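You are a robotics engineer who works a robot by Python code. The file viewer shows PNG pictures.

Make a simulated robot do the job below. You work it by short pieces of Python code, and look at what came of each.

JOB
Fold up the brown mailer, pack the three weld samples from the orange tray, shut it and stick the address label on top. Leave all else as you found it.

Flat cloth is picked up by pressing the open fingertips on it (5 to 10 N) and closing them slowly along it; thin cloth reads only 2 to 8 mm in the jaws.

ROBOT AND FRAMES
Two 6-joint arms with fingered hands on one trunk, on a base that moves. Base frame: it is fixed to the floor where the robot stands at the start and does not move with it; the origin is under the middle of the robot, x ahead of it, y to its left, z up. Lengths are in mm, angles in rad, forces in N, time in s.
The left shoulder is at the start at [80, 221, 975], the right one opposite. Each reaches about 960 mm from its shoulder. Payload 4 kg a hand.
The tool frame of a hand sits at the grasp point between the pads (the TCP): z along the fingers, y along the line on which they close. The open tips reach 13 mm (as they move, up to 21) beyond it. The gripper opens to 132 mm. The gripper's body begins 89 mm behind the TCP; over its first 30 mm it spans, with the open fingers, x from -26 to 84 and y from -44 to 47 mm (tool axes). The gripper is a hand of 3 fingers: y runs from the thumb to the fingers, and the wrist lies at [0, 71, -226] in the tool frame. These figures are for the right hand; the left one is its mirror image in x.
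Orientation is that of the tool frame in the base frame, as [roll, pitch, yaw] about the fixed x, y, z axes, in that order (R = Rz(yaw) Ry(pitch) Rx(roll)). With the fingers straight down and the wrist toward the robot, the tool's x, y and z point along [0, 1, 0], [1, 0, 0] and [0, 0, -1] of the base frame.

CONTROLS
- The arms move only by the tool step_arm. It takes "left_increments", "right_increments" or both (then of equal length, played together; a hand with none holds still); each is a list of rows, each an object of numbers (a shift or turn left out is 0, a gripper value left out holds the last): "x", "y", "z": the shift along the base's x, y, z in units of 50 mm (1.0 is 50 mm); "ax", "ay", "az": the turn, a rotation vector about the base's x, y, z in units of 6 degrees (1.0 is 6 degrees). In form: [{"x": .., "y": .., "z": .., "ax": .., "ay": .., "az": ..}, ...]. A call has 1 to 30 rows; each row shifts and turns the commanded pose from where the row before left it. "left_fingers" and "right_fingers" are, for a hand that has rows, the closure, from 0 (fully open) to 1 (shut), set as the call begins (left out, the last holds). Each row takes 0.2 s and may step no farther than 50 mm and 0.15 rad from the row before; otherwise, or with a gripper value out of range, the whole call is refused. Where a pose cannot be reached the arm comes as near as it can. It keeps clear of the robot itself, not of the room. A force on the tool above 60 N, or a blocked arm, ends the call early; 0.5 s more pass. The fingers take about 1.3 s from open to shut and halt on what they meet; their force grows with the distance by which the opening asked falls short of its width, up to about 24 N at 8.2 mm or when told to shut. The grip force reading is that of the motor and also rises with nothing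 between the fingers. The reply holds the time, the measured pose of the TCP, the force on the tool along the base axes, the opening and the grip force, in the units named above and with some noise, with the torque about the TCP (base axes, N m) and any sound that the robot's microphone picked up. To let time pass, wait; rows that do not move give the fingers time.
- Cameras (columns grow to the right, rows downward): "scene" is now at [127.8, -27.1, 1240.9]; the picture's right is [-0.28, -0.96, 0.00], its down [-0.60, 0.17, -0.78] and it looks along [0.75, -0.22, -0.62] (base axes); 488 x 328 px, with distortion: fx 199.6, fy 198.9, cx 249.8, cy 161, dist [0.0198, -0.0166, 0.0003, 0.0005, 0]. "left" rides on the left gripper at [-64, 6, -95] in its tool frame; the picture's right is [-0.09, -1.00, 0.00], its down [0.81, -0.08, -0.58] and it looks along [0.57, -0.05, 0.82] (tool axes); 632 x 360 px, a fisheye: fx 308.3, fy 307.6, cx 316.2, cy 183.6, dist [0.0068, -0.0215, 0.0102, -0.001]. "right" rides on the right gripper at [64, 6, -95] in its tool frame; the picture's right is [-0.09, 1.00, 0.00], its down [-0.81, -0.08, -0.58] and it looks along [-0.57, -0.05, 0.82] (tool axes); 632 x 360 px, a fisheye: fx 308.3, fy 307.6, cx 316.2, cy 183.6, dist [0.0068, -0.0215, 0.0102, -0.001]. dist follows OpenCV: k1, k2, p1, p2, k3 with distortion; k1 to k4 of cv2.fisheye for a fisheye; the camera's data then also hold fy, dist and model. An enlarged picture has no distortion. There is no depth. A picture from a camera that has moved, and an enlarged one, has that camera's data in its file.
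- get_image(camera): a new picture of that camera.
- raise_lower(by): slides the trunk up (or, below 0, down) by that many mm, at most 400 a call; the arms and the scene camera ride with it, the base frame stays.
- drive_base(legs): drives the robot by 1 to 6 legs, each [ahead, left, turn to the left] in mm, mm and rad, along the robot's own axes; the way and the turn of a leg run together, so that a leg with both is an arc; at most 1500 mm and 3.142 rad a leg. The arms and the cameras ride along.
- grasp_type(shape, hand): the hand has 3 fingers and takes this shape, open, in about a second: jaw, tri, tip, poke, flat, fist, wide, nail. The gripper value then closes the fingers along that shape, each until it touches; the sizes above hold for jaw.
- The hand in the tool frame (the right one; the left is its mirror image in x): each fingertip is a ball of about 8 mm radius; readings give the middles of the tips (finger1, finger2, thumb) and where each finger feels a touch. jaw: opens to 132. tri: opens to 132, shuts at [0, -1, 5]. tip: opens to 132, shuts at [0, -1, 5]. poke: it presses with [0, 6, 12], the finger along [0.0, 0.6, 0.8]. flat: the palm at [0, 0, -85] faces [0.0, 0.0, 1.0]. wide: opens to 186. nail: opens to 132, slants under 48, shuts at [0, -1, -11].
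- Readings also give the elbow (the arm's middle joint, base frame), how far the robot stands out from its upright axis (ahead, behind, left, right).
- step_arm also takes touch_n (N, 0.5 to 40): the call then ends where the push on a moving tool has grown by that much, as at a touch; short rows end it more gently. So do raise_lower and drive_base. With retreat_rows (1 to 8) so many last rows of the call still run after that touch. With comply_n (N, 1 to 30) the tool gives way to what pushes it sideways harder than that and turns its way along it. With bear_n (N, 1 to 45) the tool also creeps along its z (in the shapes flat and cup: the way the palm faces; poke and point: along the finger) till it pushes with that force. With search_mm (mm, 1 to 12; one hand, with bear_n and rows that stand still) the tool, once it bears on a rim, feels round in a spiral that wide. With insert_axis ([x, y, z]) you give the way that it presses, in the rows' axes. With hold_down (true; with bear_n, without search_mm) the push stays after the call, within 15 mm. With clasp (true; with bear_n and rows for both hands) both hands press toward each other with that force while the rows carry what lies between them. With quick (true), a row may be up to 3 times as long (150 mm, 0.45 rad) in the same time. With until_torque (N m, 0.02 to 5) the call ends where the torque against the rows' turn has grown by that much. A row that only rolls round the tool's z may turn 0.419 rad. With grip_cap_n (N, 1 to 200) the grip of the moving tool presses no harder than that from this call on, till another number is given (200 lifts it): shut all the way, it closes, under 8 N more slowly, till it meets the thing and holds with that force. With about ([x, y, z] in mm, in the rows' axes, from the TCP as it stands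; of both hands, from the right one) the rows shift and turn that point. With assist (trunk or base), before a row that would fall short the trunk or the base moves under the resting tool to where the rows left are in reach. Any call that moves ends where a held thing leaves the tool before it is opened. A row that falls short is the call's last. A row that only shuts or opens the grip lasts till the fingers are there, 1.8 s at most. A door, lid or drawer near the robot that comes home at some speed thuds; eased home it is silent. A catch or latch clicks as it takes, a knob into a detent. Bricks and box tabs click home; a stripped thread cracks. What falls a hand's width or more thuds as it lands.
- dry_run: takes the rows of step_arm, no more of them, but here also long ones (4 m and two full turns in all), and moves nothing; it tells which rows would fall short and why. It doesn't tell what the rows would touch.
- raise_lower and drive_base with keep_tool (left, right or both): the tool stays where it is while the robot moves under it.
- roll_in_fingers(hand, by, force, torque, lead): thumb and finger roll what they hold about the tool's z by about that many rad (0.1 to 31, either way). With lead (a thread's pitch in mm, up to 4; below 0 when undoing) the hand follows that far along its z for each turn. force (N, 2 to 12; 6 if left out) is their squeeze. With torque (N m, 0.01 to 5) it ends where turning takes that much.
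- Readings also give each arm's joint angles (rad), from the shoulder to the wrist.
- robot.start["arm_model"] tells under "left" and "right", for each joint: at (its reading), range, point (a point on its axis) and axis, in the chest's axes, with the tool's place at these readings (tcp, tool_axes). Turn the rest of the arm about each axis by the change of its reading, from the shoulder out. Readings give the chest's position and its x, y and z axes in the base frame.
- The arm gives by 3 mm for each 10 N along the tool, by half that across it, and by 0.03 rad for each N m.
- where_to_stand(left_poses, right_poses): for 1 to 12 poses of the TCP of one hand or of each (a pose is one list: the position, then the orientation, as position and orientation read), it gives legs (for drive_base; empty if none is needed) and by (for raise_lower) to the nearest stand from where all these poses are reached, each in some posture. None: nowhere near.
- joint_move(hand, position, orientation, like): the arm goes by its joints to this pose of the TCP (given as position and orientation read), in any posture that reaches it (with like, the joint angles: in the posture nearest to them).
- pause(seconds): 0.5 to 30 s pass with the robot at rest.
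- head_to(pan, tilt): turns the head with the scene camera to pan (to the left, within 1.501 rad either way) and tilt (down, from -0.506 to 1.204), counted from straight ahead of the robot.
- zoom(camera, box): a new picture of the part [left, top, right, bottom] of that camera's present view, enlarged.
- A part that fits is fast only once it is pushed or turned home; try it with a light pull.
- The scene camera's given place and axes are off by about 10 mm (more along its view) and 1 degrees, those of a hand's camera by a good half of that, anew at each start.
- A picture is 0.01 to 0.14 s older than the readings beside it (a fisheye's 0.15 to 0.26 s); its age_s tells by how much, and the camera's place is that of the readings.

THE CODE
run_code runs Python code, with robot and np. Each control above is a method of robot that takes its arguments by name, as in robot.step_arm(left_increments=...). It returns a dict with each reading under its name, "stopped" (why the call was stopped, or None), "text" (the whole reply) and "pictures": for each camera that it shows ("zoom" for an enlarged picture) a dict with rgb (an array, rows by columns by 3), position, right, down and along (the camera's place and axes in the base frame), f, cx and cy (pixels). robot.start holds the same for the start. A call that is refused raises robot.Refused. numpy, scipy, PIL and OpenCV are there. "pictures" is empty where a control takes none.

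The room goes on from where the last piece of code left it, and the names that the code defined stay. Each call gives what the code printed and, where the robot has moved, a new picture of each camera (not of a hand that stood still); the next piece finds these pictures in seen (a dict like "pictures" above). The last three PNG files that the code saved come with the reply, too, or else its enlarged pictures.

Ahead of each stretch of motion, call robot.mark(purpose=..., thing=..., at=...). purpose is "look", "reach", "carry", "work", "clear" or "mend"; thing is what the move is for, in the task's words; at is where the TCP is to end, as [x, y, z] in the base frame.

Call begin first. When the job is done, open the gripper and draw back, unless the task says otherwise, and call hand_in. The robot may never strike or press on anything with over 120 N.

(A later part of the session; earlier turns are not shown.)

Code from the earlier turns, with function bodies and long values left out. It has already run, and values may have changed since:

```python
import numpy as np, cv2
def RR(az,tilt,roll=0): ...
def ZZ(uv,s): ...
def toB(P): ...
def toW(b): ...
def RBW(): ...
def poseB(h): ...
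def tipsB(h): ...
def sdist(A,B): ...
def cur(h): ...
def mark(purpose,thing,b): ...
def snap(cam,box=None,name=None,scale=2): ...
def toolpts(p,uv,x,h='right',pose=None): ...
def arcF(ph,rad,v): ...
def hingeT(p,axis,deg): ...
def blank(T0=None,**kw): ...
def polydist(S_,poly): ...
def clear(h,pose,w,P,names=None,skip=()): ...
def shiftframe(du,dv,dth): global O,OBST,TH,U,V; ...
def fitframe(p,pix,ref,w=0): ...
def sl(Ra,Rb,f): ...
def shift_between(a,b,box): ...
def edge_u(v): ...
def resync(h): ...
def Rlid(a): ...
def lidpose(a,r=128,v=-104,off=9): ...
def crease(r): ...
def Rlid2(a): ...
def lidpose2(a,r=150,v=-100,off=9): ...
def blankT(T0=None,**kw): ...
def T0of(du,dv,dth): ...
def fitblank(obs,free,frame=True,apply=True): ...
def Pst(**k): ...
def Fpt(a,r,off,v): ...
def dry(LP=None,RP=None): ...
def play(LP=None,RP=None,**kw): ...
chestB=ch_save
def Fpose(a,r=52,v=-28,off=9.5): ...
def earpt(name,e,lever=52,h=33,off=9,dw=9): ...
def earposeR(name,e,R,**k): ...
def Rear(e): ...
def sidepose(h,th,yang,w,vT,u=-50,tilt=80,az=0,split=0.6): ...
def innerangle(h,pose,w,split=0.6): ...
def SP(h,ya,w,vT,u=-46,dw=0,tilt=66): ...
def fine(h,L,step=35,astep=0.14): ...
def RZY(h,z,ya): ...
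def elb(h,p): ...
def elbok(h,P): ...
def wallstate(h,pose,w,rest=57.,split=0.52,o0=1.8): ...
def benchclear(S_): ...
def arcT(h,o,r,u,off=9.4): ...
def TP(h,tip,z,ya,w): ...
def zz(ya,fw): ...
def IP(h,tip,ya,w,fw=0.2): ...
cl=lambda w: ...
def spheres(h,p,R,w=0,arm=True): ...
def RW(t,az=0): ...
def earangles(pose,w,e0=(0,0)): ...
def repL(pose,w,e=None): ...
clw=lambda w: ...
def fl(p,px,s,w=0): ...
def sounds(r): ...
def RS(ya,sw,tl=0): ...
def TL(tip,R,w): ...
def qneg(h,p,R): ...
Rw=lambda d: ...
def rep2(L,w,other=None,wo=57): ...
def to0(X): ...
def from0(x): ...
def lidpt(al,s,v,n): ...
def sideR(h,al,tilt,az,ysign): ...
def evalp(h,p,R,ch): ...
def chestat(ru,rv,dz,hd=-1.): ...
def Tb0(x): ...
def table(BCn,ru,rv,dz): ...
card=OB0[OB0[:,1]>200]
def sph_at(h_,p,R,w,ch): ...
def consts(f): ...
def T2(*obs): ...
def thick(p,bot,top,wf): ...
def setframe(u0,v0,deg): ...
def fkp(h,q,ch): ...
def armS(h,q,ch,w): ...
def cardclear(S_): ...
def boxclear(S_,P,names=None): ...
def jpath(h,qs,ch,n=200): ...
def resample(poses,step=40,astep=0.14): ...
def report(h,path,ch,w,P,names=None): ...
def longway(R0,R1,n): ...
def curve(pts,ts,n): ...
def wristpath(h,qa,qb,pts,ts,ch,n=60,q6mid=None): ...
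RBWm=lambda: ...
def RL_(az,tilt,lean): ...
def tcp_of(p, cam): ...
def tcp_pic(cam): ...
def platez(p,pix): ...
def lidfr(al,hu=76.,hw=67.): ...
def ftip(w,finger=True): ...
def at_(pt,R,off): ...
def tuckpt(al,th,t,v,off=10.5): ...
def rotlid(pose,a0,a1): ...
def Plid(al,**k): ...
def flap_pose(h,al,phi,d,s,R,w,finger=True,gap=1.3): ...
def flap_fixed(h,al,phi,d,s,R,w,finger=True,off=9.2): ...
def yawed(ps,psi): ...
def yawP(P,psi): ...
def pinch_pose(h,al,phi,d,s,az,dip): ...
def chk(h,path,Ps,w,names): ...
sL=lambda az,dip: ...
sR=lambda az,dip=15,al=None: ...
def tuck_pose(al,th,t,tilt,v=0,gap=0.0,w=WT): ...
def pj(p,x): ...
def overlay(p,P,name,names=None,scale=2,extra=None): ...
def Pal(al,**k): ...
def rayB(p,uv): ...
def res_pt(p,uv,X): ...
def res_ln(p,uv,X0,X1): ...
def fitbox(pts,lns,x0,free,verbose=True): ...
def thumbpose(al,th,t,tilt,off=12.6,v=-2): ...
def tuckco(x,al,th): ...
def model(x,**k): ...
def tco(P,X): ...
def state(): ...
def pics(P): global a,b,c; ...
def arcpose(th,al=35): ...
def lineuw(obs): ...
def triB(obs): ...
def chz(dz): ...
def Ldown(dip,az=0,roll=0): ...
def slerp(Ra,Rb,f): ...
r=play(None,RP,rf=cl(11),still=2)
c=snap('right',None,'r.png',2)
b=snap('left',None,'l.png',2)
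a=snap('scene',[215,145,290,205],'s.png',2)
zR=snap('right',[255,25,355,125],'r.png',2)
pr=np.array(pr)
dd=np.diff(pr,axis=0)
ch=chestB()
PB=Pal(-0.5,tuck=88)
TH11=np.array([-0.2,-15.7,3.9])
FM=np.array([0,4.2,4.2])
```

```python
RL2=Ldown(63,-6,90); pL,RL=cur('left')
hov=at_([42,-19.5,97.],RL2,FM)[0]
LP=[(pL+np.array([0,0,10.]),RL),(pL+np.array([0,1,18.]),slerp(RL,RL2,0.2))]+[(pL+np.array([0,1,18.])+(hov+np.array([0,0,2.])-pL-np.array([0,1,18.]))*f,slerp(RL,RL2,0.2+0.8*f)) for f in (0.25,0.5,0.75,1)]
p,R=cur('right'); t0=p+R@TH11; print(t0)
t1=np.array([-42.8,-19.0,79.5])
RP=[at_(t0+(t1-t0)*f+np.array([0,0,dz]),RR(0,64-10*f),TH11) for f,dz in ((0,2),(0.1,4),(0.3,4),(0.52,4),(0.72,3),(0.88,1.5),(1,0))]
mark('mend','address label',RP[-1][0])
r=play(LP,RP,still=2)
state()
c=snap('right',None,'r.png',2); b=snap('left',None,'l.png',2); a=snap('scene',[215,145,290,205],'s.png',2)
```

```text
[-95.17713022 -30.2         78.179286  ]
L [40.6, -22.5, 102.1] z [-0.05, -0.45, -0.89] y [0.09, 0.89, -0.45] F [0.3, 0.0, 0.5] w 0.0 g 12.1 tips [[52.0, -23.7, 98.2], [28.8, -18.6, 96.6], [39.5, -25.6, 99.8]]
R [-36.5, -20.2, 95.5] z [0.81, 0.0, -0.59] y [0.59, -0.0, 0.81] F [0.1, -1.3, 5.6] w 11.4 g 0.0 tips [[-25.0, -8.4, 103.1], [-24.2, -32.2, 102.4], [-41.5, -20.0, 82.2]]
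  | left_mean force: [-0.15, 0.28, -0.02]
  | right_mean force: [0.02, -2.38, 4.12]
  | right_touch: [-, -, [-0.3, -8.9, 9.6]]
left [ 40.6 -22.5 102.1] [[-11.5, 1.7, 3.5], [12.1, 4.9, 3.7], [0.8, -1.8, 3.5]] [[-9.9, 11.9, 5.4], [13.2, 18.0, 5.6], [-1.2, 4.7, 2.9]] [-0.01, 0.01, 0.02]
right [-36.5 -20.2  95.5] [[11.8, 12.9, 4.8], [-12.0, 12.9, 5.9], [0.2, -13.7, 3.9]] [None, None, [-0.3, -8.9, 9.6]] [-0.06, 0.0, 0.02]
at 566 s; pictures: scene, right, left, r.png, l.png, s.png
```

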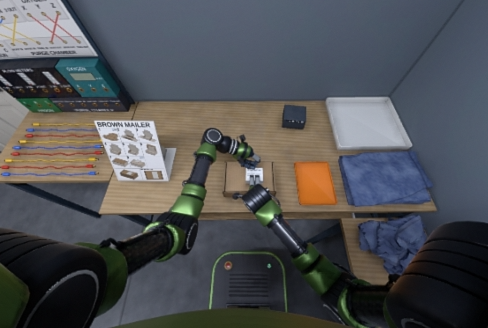

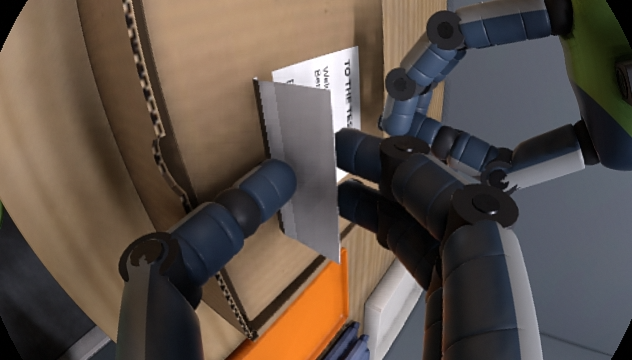

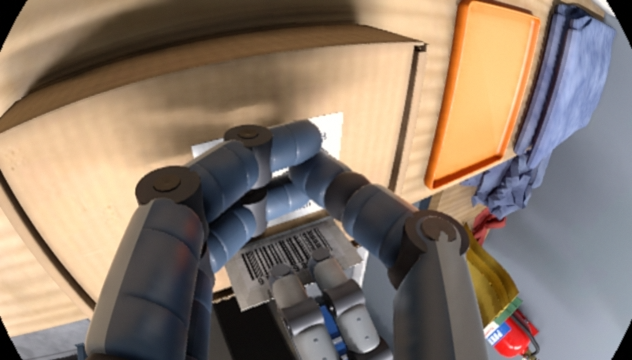

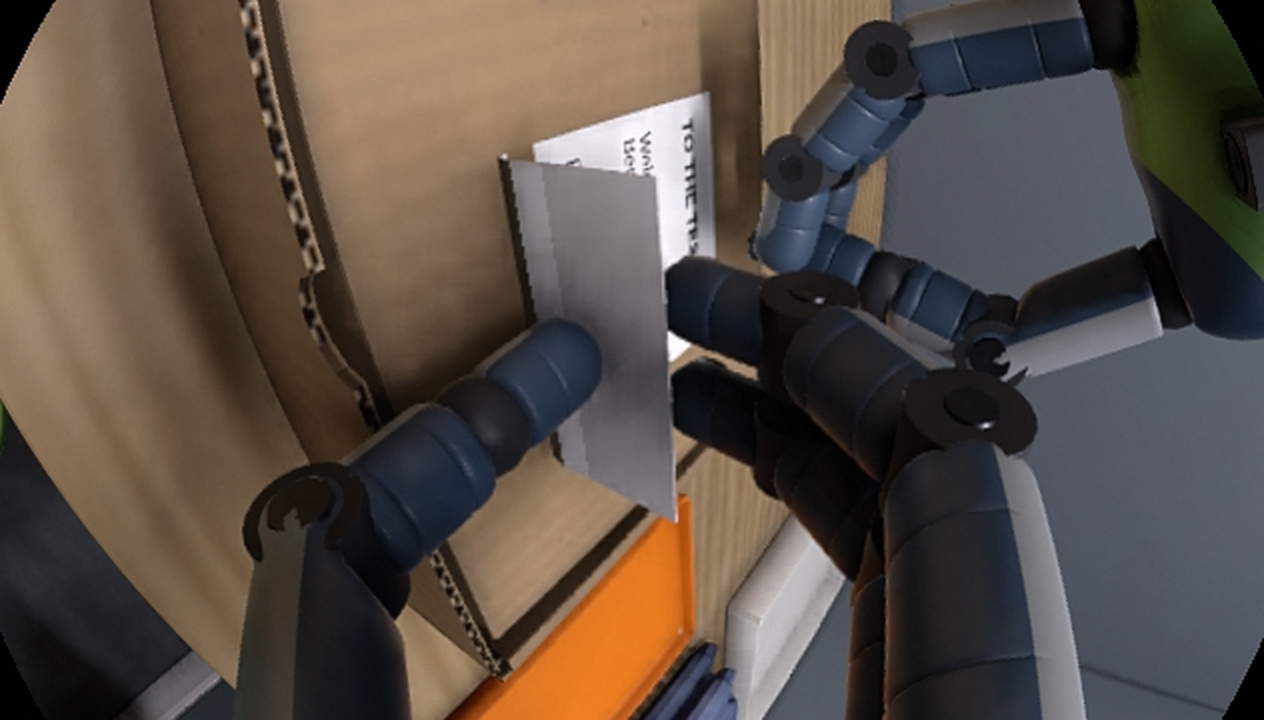

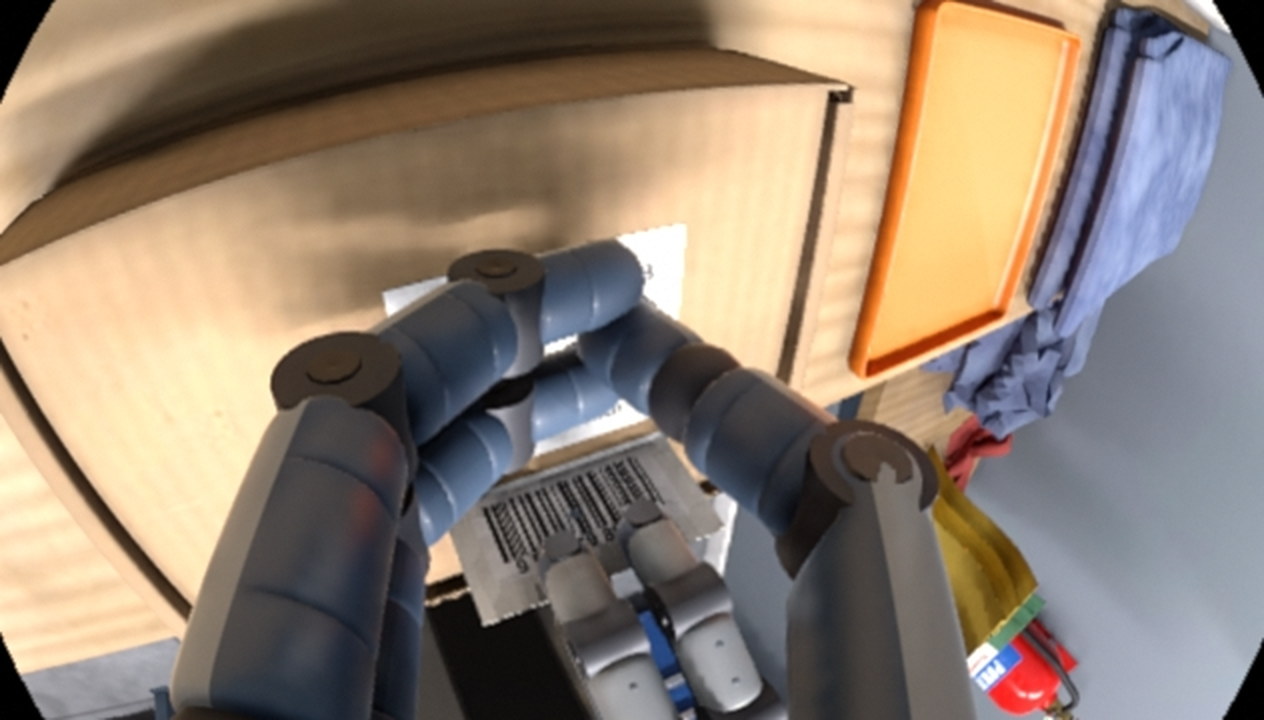

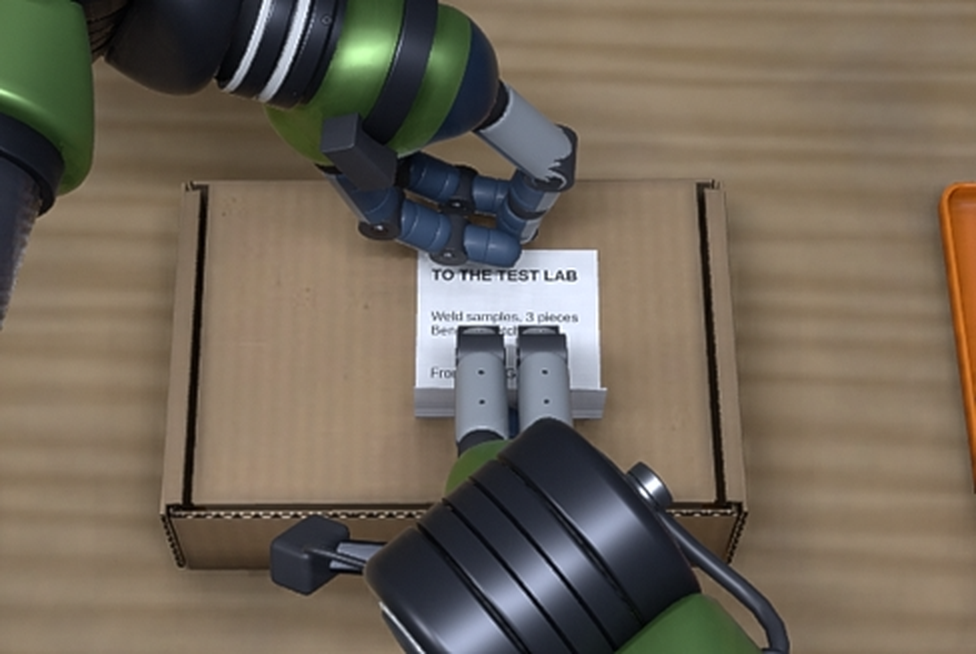

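```python
zR=snap('right',[235,60,355,180],'r.png',2)
zA=snap('scene',[243,162,270,192],'s.png',2)
for n,obs in (('BL',[(c,(709,93)),(b,(385,291))]),('BR',[(a,(597,250)),(b,(686,224))]),('FL',[(a,(415,388)),(c,(655,178)),(b,(484,625))]),('FR',[(a,(606,388)),(c,(677,521))]),('hingeL',[(a,(415,416)),(c,(503,157))]),('hingeR',[(a,(603,417)),(c,(558,460))])):
    X,e=triB(obs); print(n,X.round(1),e)
for p_,uv in ((c,(709,93)),(c,(535,143)),(c,(503,157)),(a,(697,181)),(a,(715,503)),(a,(193,503))):
    o,d=rayB(p_,ZZ(uv,2)); print((o+d*(67-o[2])/d[2]).round(1))
```

```text
BL [45.4 16.5 67.2] [0.1, 0.1]
BR [ 43.2 -60.8  66. ] [0.2, 0.2]
FL [-36.3  17.7 104.6] [1.7, 0.7, 1.1]
FR [-36.3 -58.7 104. ] [0.9, 0.9]
hingeL [-32.   17.1  65.8] [0.6, 0.6]
hingeR [-33.4 -60.2  66.1] [0.2, 0.2]
[45.7 16.3 67. ]
[-23.6  18.3  67. ]
[-32.5  17.9  67. ]
[  76.1 -105.7   67. ]
[ -71.5 -103.6   67. ]
[-69.7 105.6  67. ]
at 569 s; pictures: r.png, s.png
```

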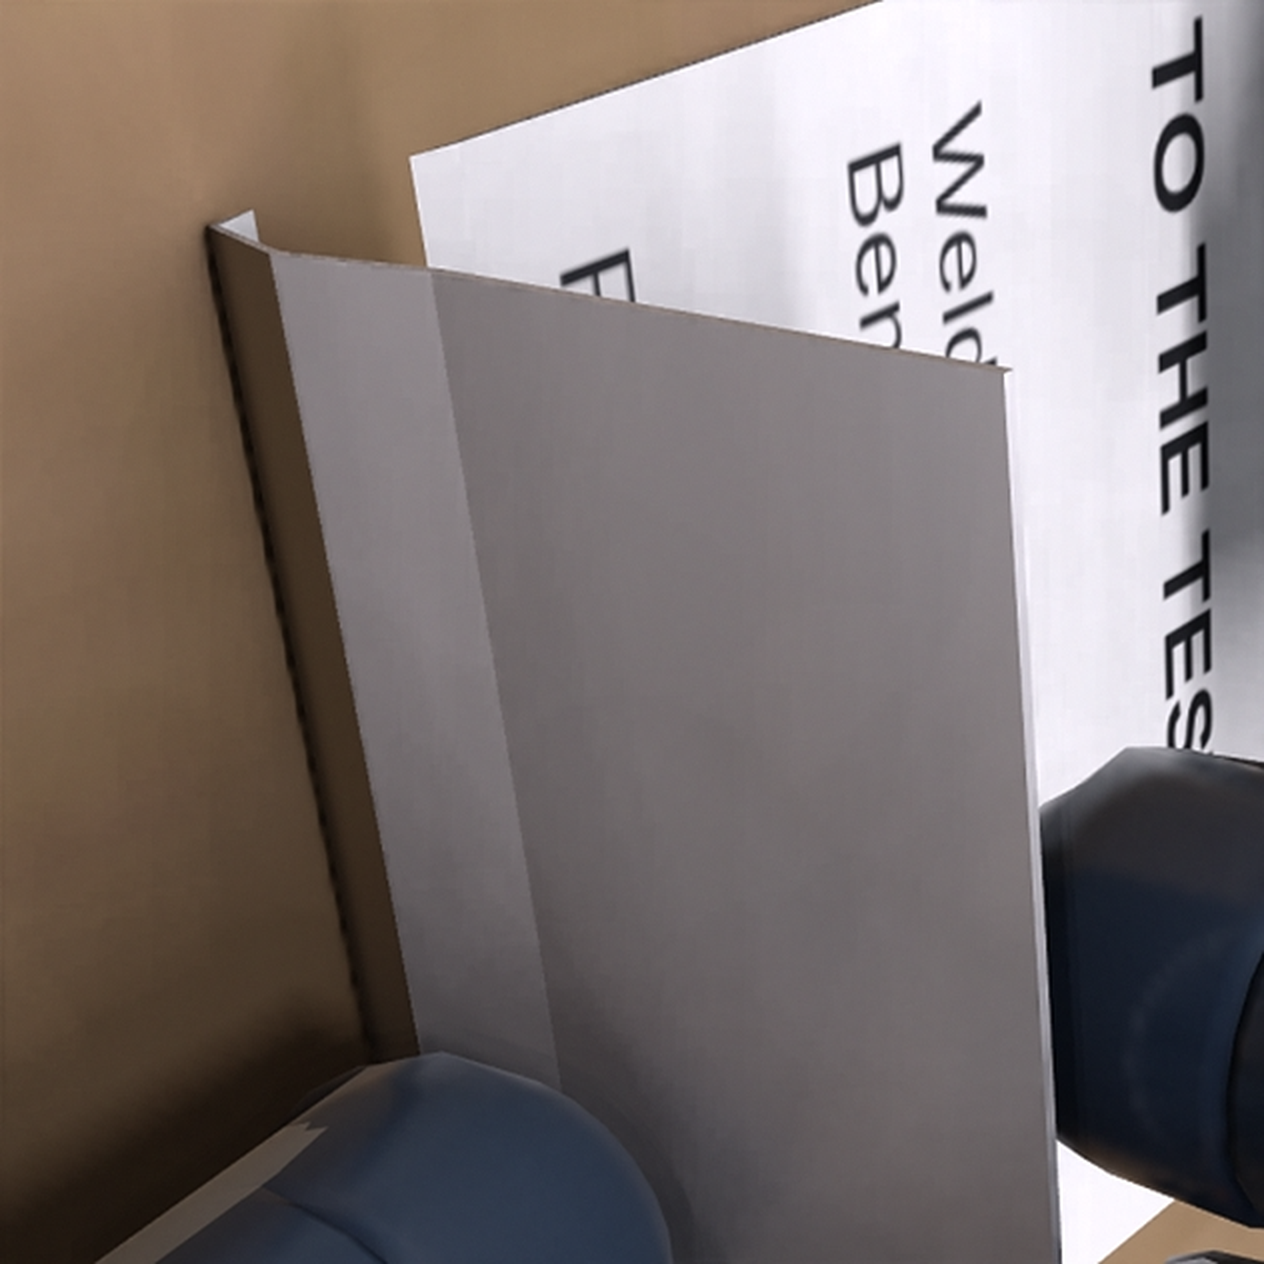

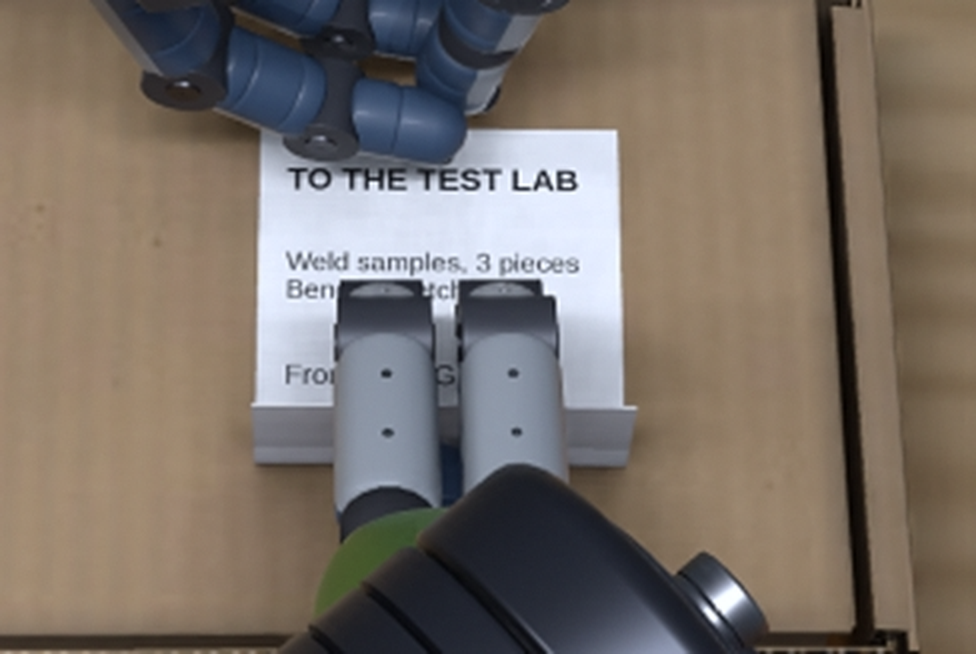

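```python
p,R=cur('right'); print(p)
RP=[(p+np.array([0,0,2.]),R),(p+np.array([0,0,4.]),RR(0,55)),(p+np.array([0.5,0,5.]),RR(0,57)),(p+np.array([1,0,5.]),RR(0,59))]
mark('mend','address label',RP[-1][0])
r=play(None,RP,rf=1.0,grip_cap_n=8,still=4)
state()
c=snap('right',None,'r.png',2); b=snap('left',None,'l.png',2); a=snap('scene',[215,145,290,205],'s.png',2)
```

```text
[-36.72693782 -18.8         94.4939293 ]
R [-36.7, -20.3, 99.9] z [0.85, -0.0, -0.52] y [0.52, -0.0, 0.85] F [-2.8, -1.1, 0.9] w 2.3 g 7.5 tips [[-29.1, -8.8, 104.2], [-27.6, -32.7, 103.5], [-38.2, -20.4, 92.0]]
  | left_mean force: [-0.17, 0.21, 0.04]
  | right_mean force: [-2.53, -0.81, 0.87]
  | right_touch: [[12.5, 2.6, 0.9], [-11.1, 3.6, 1.0], [0.4, -2.0, 6.9]]
left [ 40.7 -22.4 102.1] [[-11.5, 1.7, 3.5], [12.1, 4.9, 3.7], [0.8, -1.8, 3.5]] [[-9.9, 11.9, 5.4], [13.2, 18.0, 5.6], [-1.2, 4.7, 2.9]] [-0.01, 0.01, 0.0]
right [-36.7 -20.3  99.9] [[11.5, 7.6, 4.2], [-12.4, 7.8, 5.9], [-0.1, -7.6, 2.8]] [[12.5, 2.6, 0.9], [-11.1, 3.6, 1.0], [0.4, -2.0, 6.9]] [-0.04, 0.05, 0.02]
at 575 s; pictures: scene, right, r.png, l.png, s.png
```

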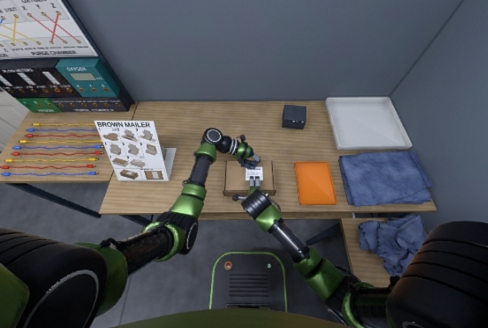

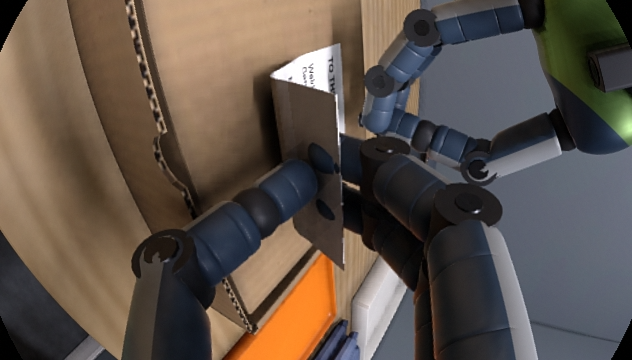

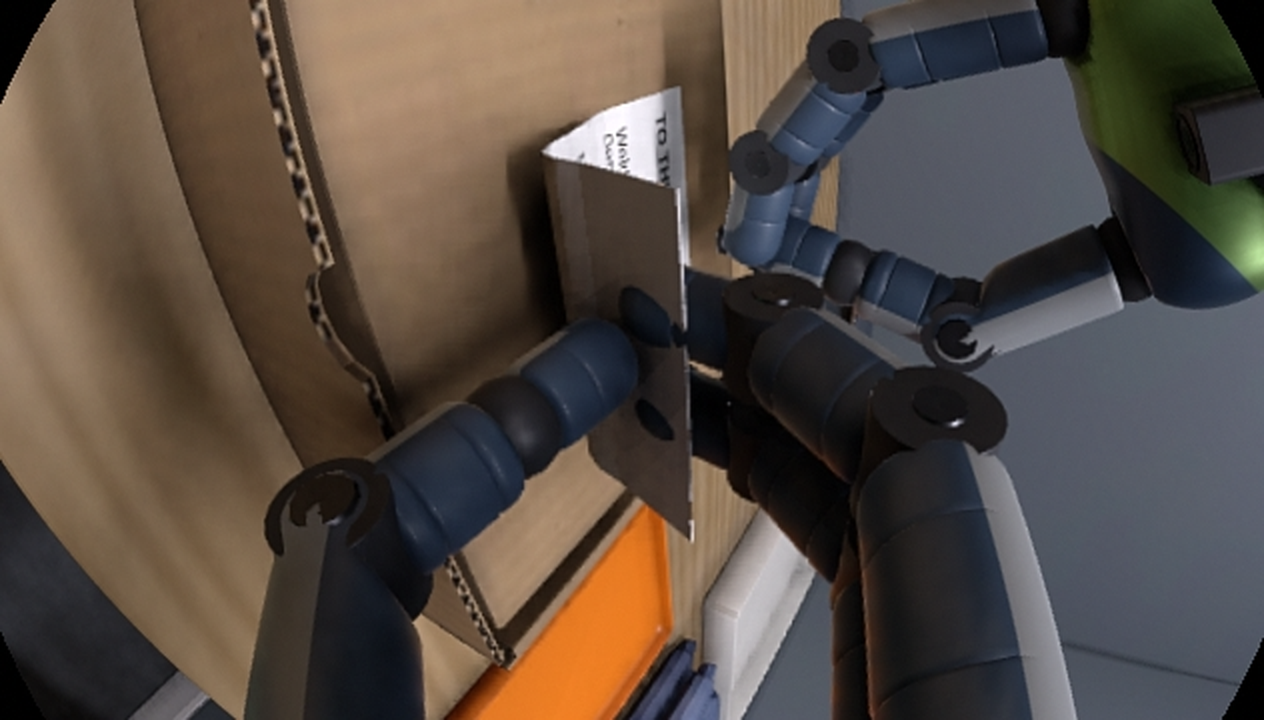

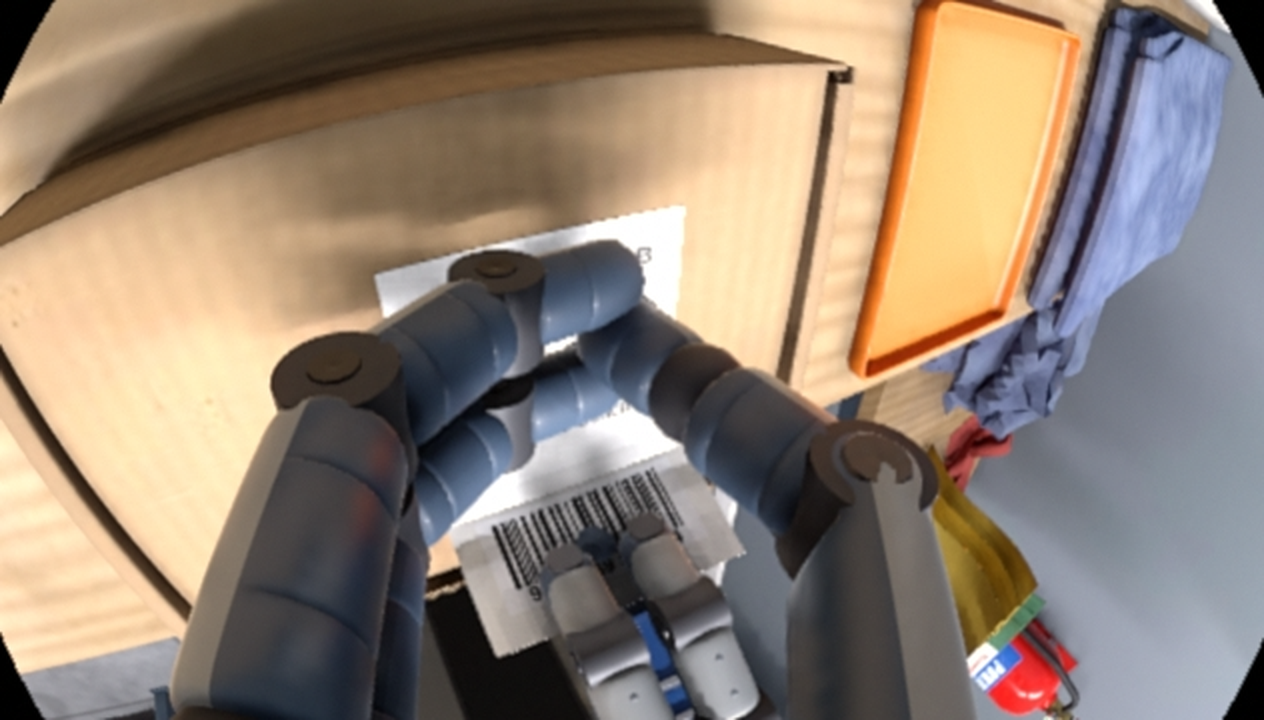

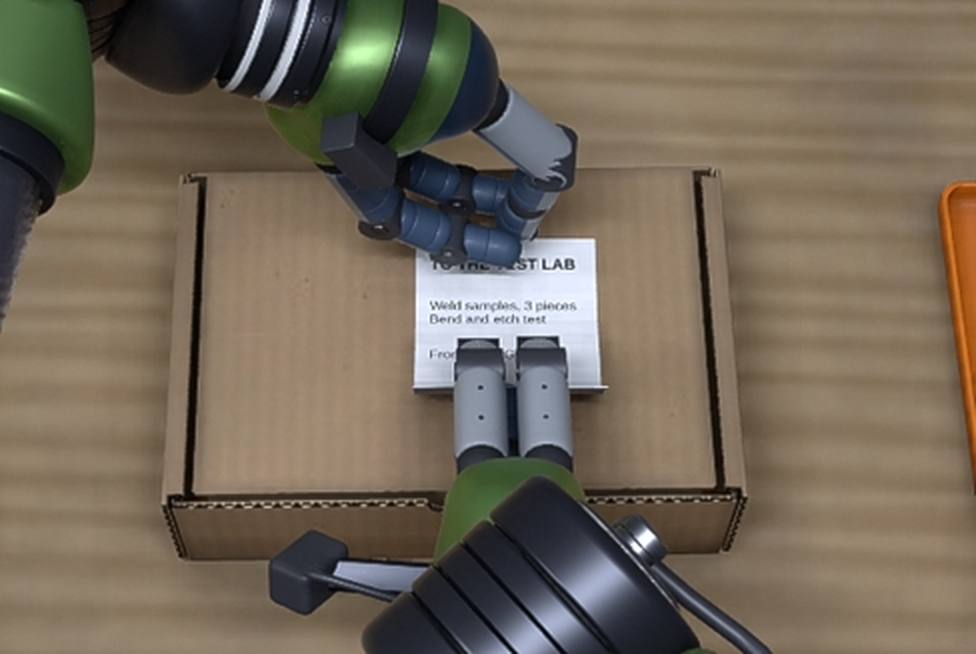

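```python
def onw(p_,uv,w_):
    o,d=rayB(p_,ZZ(uv,2)); return (o+d*(w_-o[2])/d[2])
for n,uv,w_ in (('lid BL',(205,175),67.5),('lid BR',(694,169),67.5),('lid FL',(193,493),65.5),('lid FR',(715,488),65.5),('label BR',(595,239),67.2)): print(n,onw(a,uv,w_).round(1))
for n,obs in (('BL',[(c,(680,88)),(b,(376,273))]),('BR',[(a,(595,239)),(b,(685,206))]),('FL',[(a,(413,388)),(c,(678,188)),(b,(498,656))]),('FR',[(a,(607,387)),(c,(692,540)),(b,(745,553))]),('hingeL',[(a,(414,392)),(c,(544,152)),(b,(452,530))])):
    X,e=triB(obs); print(n,X.round(1),e)
print(np.array(tipsB('right')).round(1))
```

```text
lid BL [ 80.1 107.8  67.5]
lid BR [  81.4 -104.7   67.5]
lid FL [-65.3 106.   65.5]
lid FR [ -65.1 -104.2   65.5]
label BR [ 47.6 -60.3  67.2]
BL [49.7 17.1 66.5] [0.5, 0.5]
BR [ 48.2 -60.3  65.8] [0.1, 0.1]
FL [-40.5  17.7 112.9] [1.0, 0.5, 0.8]
FR [-41.1 -58.6 113.2] [0.3, 0.3, 0.2]
hingeL [-27.   17.4  77.4] [0.5, 0.3, 0.2]
[[-29.1  -8.8 104.2]
 [-27.6 -32.7 103.5]
 [-38.2 -20.4  92. ]]
at 575 s; pictures: none, as the robot has not moved
```

```python
shiftframe(4.7,0.8,0.2); cardB=Tb0(card); ch=chestB()
pL,RL=cur('left'); f0=pL+RL@FM; print(f0)
LP=[at_(x_,RL2,FM) for x_ in ([30,2,98],[22,28,95],[15,47,87],[12,52,78],[12,52,72.5])]
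report('left',LP[-1:],ch,0,PB,['bL'])
m,q=evalp('left',*LP[-1],ch)
for ps in ((cur('right')),(np.array([-27,-19,136.]),RR(0,74))):
    m2,q2=evalp('right',*ps,ch); print('arm-arm',sdist(armS('left',q,ch,0),armS('right',q2,ch,0)))
mark('mend','mailer lid',LP[-1][0])
r=play(LP,None,still=3)
state()
```

```text
[ 37.22891253 -20.43007762  99.        ]
0 [12. 50. 78.] z [-0.05 -0.45 -0.89] m 0.39 [-0.02  0.16  1.37  1.17 -1.62  1.51] bL 22.7 card 135 low 66
arm-arm 53.18705878018422
arm-arm 38.667344117153434
L [10.4, 49.6, 78.7] z [-0.05, -0.45, -0.89] y [0.09, 0.89, -0.45] F [-1.7, -1.0, 3.9] w 0.0 g 12.2 tips [[21.8, 48.3, 74.8], [-1.6, 51.7, 73.6], [9.2, 46.5, 76.4]]
  | left_mean force: [-0.64, -0.22, 3.71]
  | right_mean force: [0.1, 0.21, -0.08]
  | right_touch: [[11.0, 1.9, 3.4], [-11.6, -1.2, 2.9], [-1.1, -0.5, 4.5]]
left [10.4 49.6 78.7] [[-11.5, 1.7, 3.5], [12.1, 3.1, 4.2], [0.8, -1.8, 3.5]] [[-9.9, 11.9, 5.4], [13.2, 18.0, 5.6], [-1.2, 4.7, 2.9]] [-0.03, -0.01, 0.0]
right [-40.6 -19.5 100.3] [[12.1, 5.1, 4.1], [-11.8, 5.2, 3.0], [0.4, -7.0, 4.6]] [[11.0, 1.9, 3.4], [-11.6, -1.2, 2.9], [-1.1, -0.5, 4.5]] [-0.01, 0.0, -0.01]
at 578 s; pictures: scene, left
```

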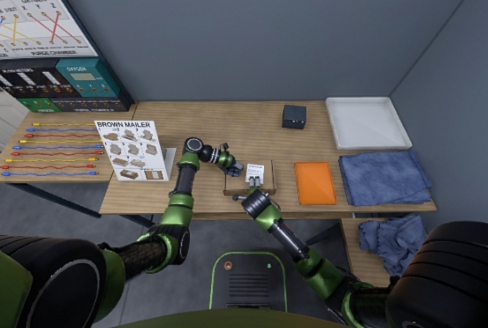

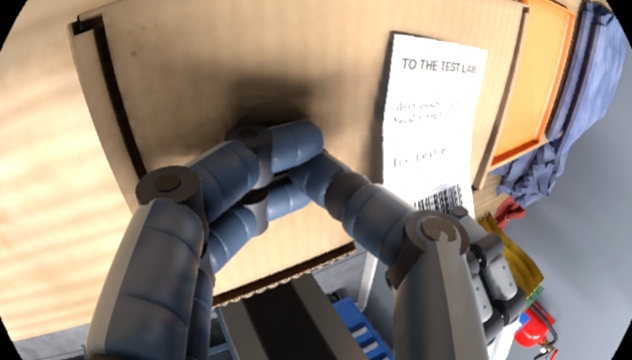

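```python
c=snap('right',None,'r.png',2); b=snap('left',None,'l.png',2); a=snap('scene',[215,145,290,205],'s.png',2)
```

```text
at 578 s; pictures: r.png, l.png, s.png
```

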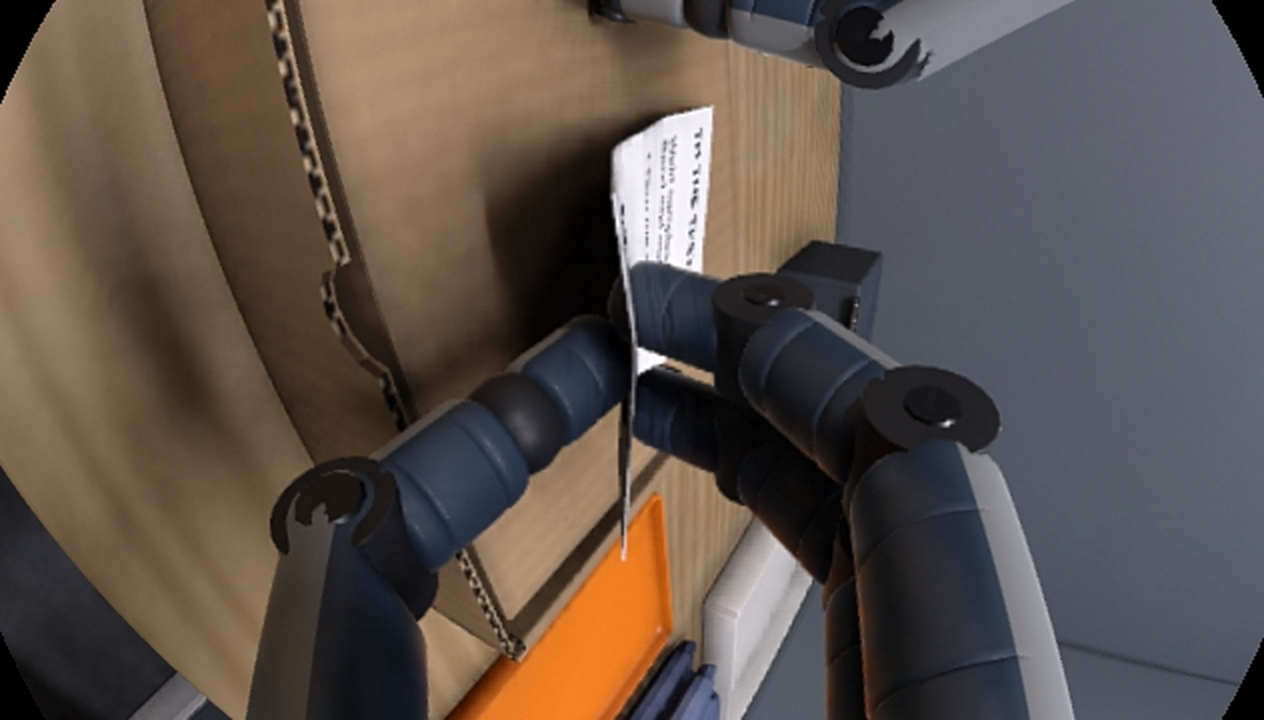

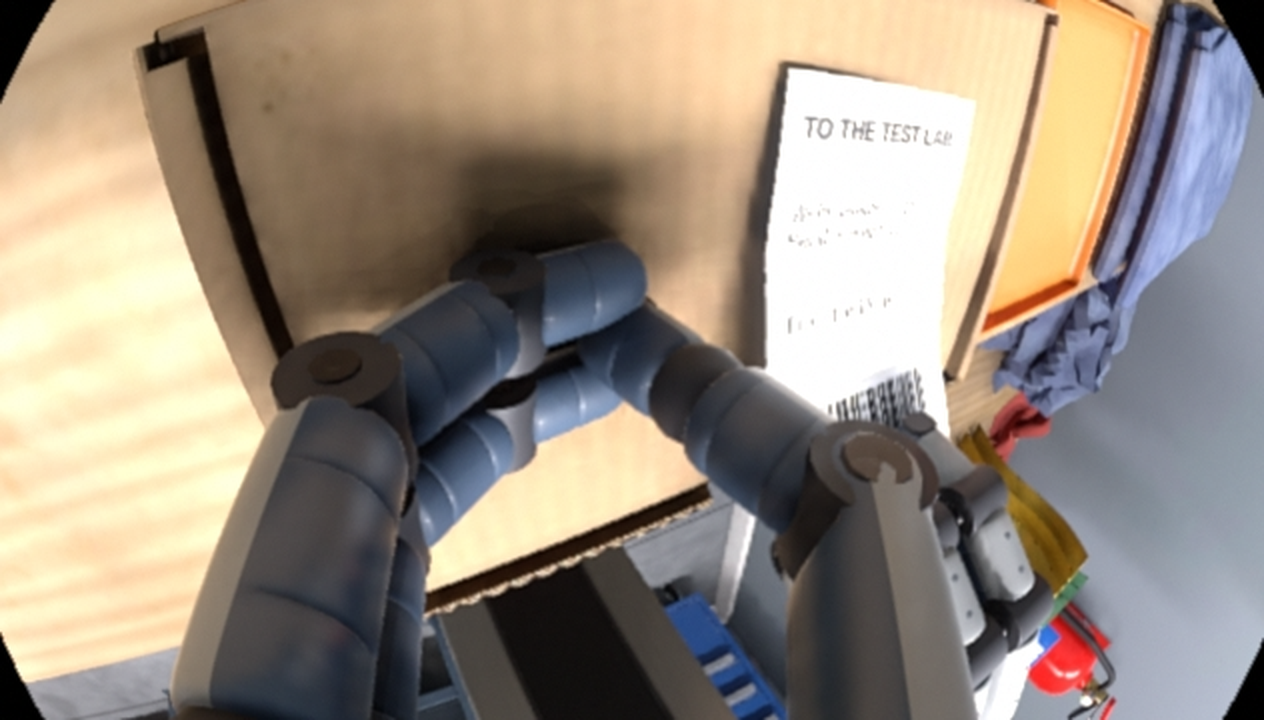

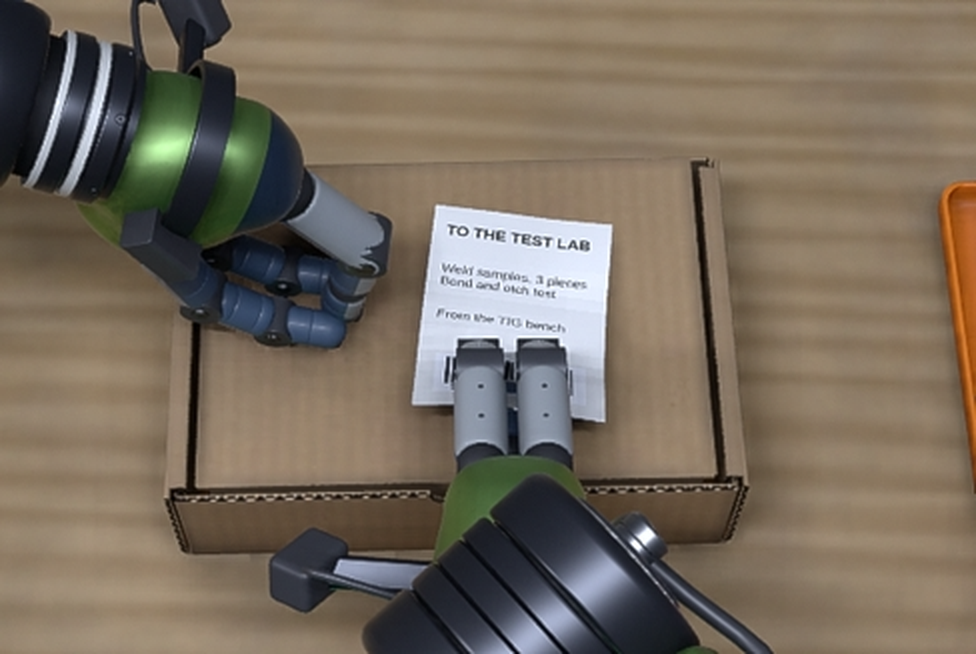

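```python
p,R=poseB('right')
LB_={}
for n,obs in (('BL',[(a,(436,205)),(c,(713,106)),(b,(789,68))]),('BR',[(a,(612,224)),(b,(975,100))]),('FL',[(a,(412,404)),(c,(613,196))]),('FR',[(a,(605,422)),(c,(624,560))])):
    X,e=triB(obs); LB_[n]=X; print(n,X.round(1),e,((X-p)@R).round(1))
for n,p_,uv,w_ in (('lid BR',a,(691,158),67.5),('lid FL',a,(197,488),65.5),('lid FR',a,(716,478),65.5),('lid BL',b,(204,31),67.5)): print(n,onw(p_,uv,w_).round(1))
d=LB_['BL']-LB_['BR']; print('yaw',np.degrees(np.arctan2(-d[0],d[1])),'roll',np.degrees(np.arctan2(d[2],d[1])))
```

```text
BL [59.3  7.1 70.6] [1.1, 0.8, 0.5] [ 27.   26.8 100.6]
BR [ 50.5 -69.   67.3] [0.7, 0.7] [-49.2  19.6  95.1]
FL [-49.5  16.9 106.5] [0.1, 0.1] [ 36.3   0.5 -11. ]
FR [-56.7 -58.4 103.9] [0.3, 0.3] [-39.   -5.2 -15.5]
lid BR [  81.9 -104.8   67.5]
lid FL [-67.6 104.1  65.5]
lid FR [ -65.8 -105.4   65.5]
lid BL [ 79.9 109.   67.5]
yaw -6.602442279089516 roll 2.512092052154052
at 578 s; pictures: none, as the robot has not moved
```

```python
Wl={n:toW(X) for n,X in LB_.items()}
shiftframe(4.3,0.7,0.5); cardB=Tb0(card); ch=chestB()
LB_={n:toB(X) for n,X in Wl.items()}; far=(LB_['BL']+LB_['BR'])/2; near=(LB_['FL']+LB_['FR'])/2
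yw=np.degrees(np.arctan2(*(far-near)[[1,0]])); print(far,near,yw)
p,R=cur('right'); dy=6.2
farN=p+Rw(dy)@(far-p); sh=np.array([60.5,-20,0])-farN; sh[2]=-2; print(sh)
RP=[(p+sh*f+np.array([0,0,dz]),Rw(dy*min(1,f*1.3))@R) for f,dz in ((0.15,3),(0.4,5),(0.65,5),(0.87,3),(1,0))]
pL,RL=cur('left')
LP=[at_(x_,RL2,FM) for x_ in ([8,51,83],[12,45,93],[22,24,99],[33,-2,98],[39,-17,93],[40,-20,88])]
mark('mend','address label',RP[-1][0])
r=play(LP,RP,still=2)
state()
c=snap('right',None,'r.png',2); b=snap('left',None,'l.png',2); a=snap('scene',[215,145,290,205],'s.png',2)
```

```text
[ 50.30573653 -32.11966875  68.9420254 ] [-57.59373244 -20.98278072 105.19497906] -5.892939895400426
[ 9.41746021  1.75777349 -2.        ]
L [41.0, -24.2, 91.4] z [-0.05, -0.45, -0.89] y [0.09, 0.89, -0.45] F [-0.6, -0.5, -1.0] w 0.0 g 11.9 tips [[52.4, -25.5, 87.5], [29.5, -20.8, 86.1], [39.8, -27.3, 89.1]]
R [-35.0, -19.4, 96.6] z [0.85, 0.08, -0.52] y [0.52, 0.05, 0.86] F [0.2, 0.4, 0.0] w 0.1 g 7.8 tips [[-30.7, -7.4, 97.9], [-27.7, -30.9, 98.0], [-35.6, -19.1, 87.4]]
  | left_mean force: [0.15, -0.16, -0.18]
  | right_mean force: [0.07, 0.33, -0.25]
  | right_touch: [[10.2, 1.4, 3.0], [-11.4, -0.9, 4.3], [0.2, -1.1, 4.5]]
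left [ 41.  -24.2  91.4] [[-11.5, 1.7, 3.5], [11.8, 4.4, 3.8], [0.8, -1.8, 3.5]] [[-9.9, 11.9, 5.4], [13.2, 18.0, 5.6], [-1.2, 4.7, 2.9]] [-0.03, -0.03, -0.03]
right [-35.  -19.4  96.6] [[11.5, 3.9, 4.0], [-12.2, 4.4, 4.6], [0.3, -8.2, 4.3]] [[10.2, 1.4, 3.0], [-11.4, -0.9, 4.3], [0.2, -1.1, 4.5]] [0.0, 0.04, -0.01]
at 583 s; pictures: scene, right, left, r.png, l.png, s.png
```

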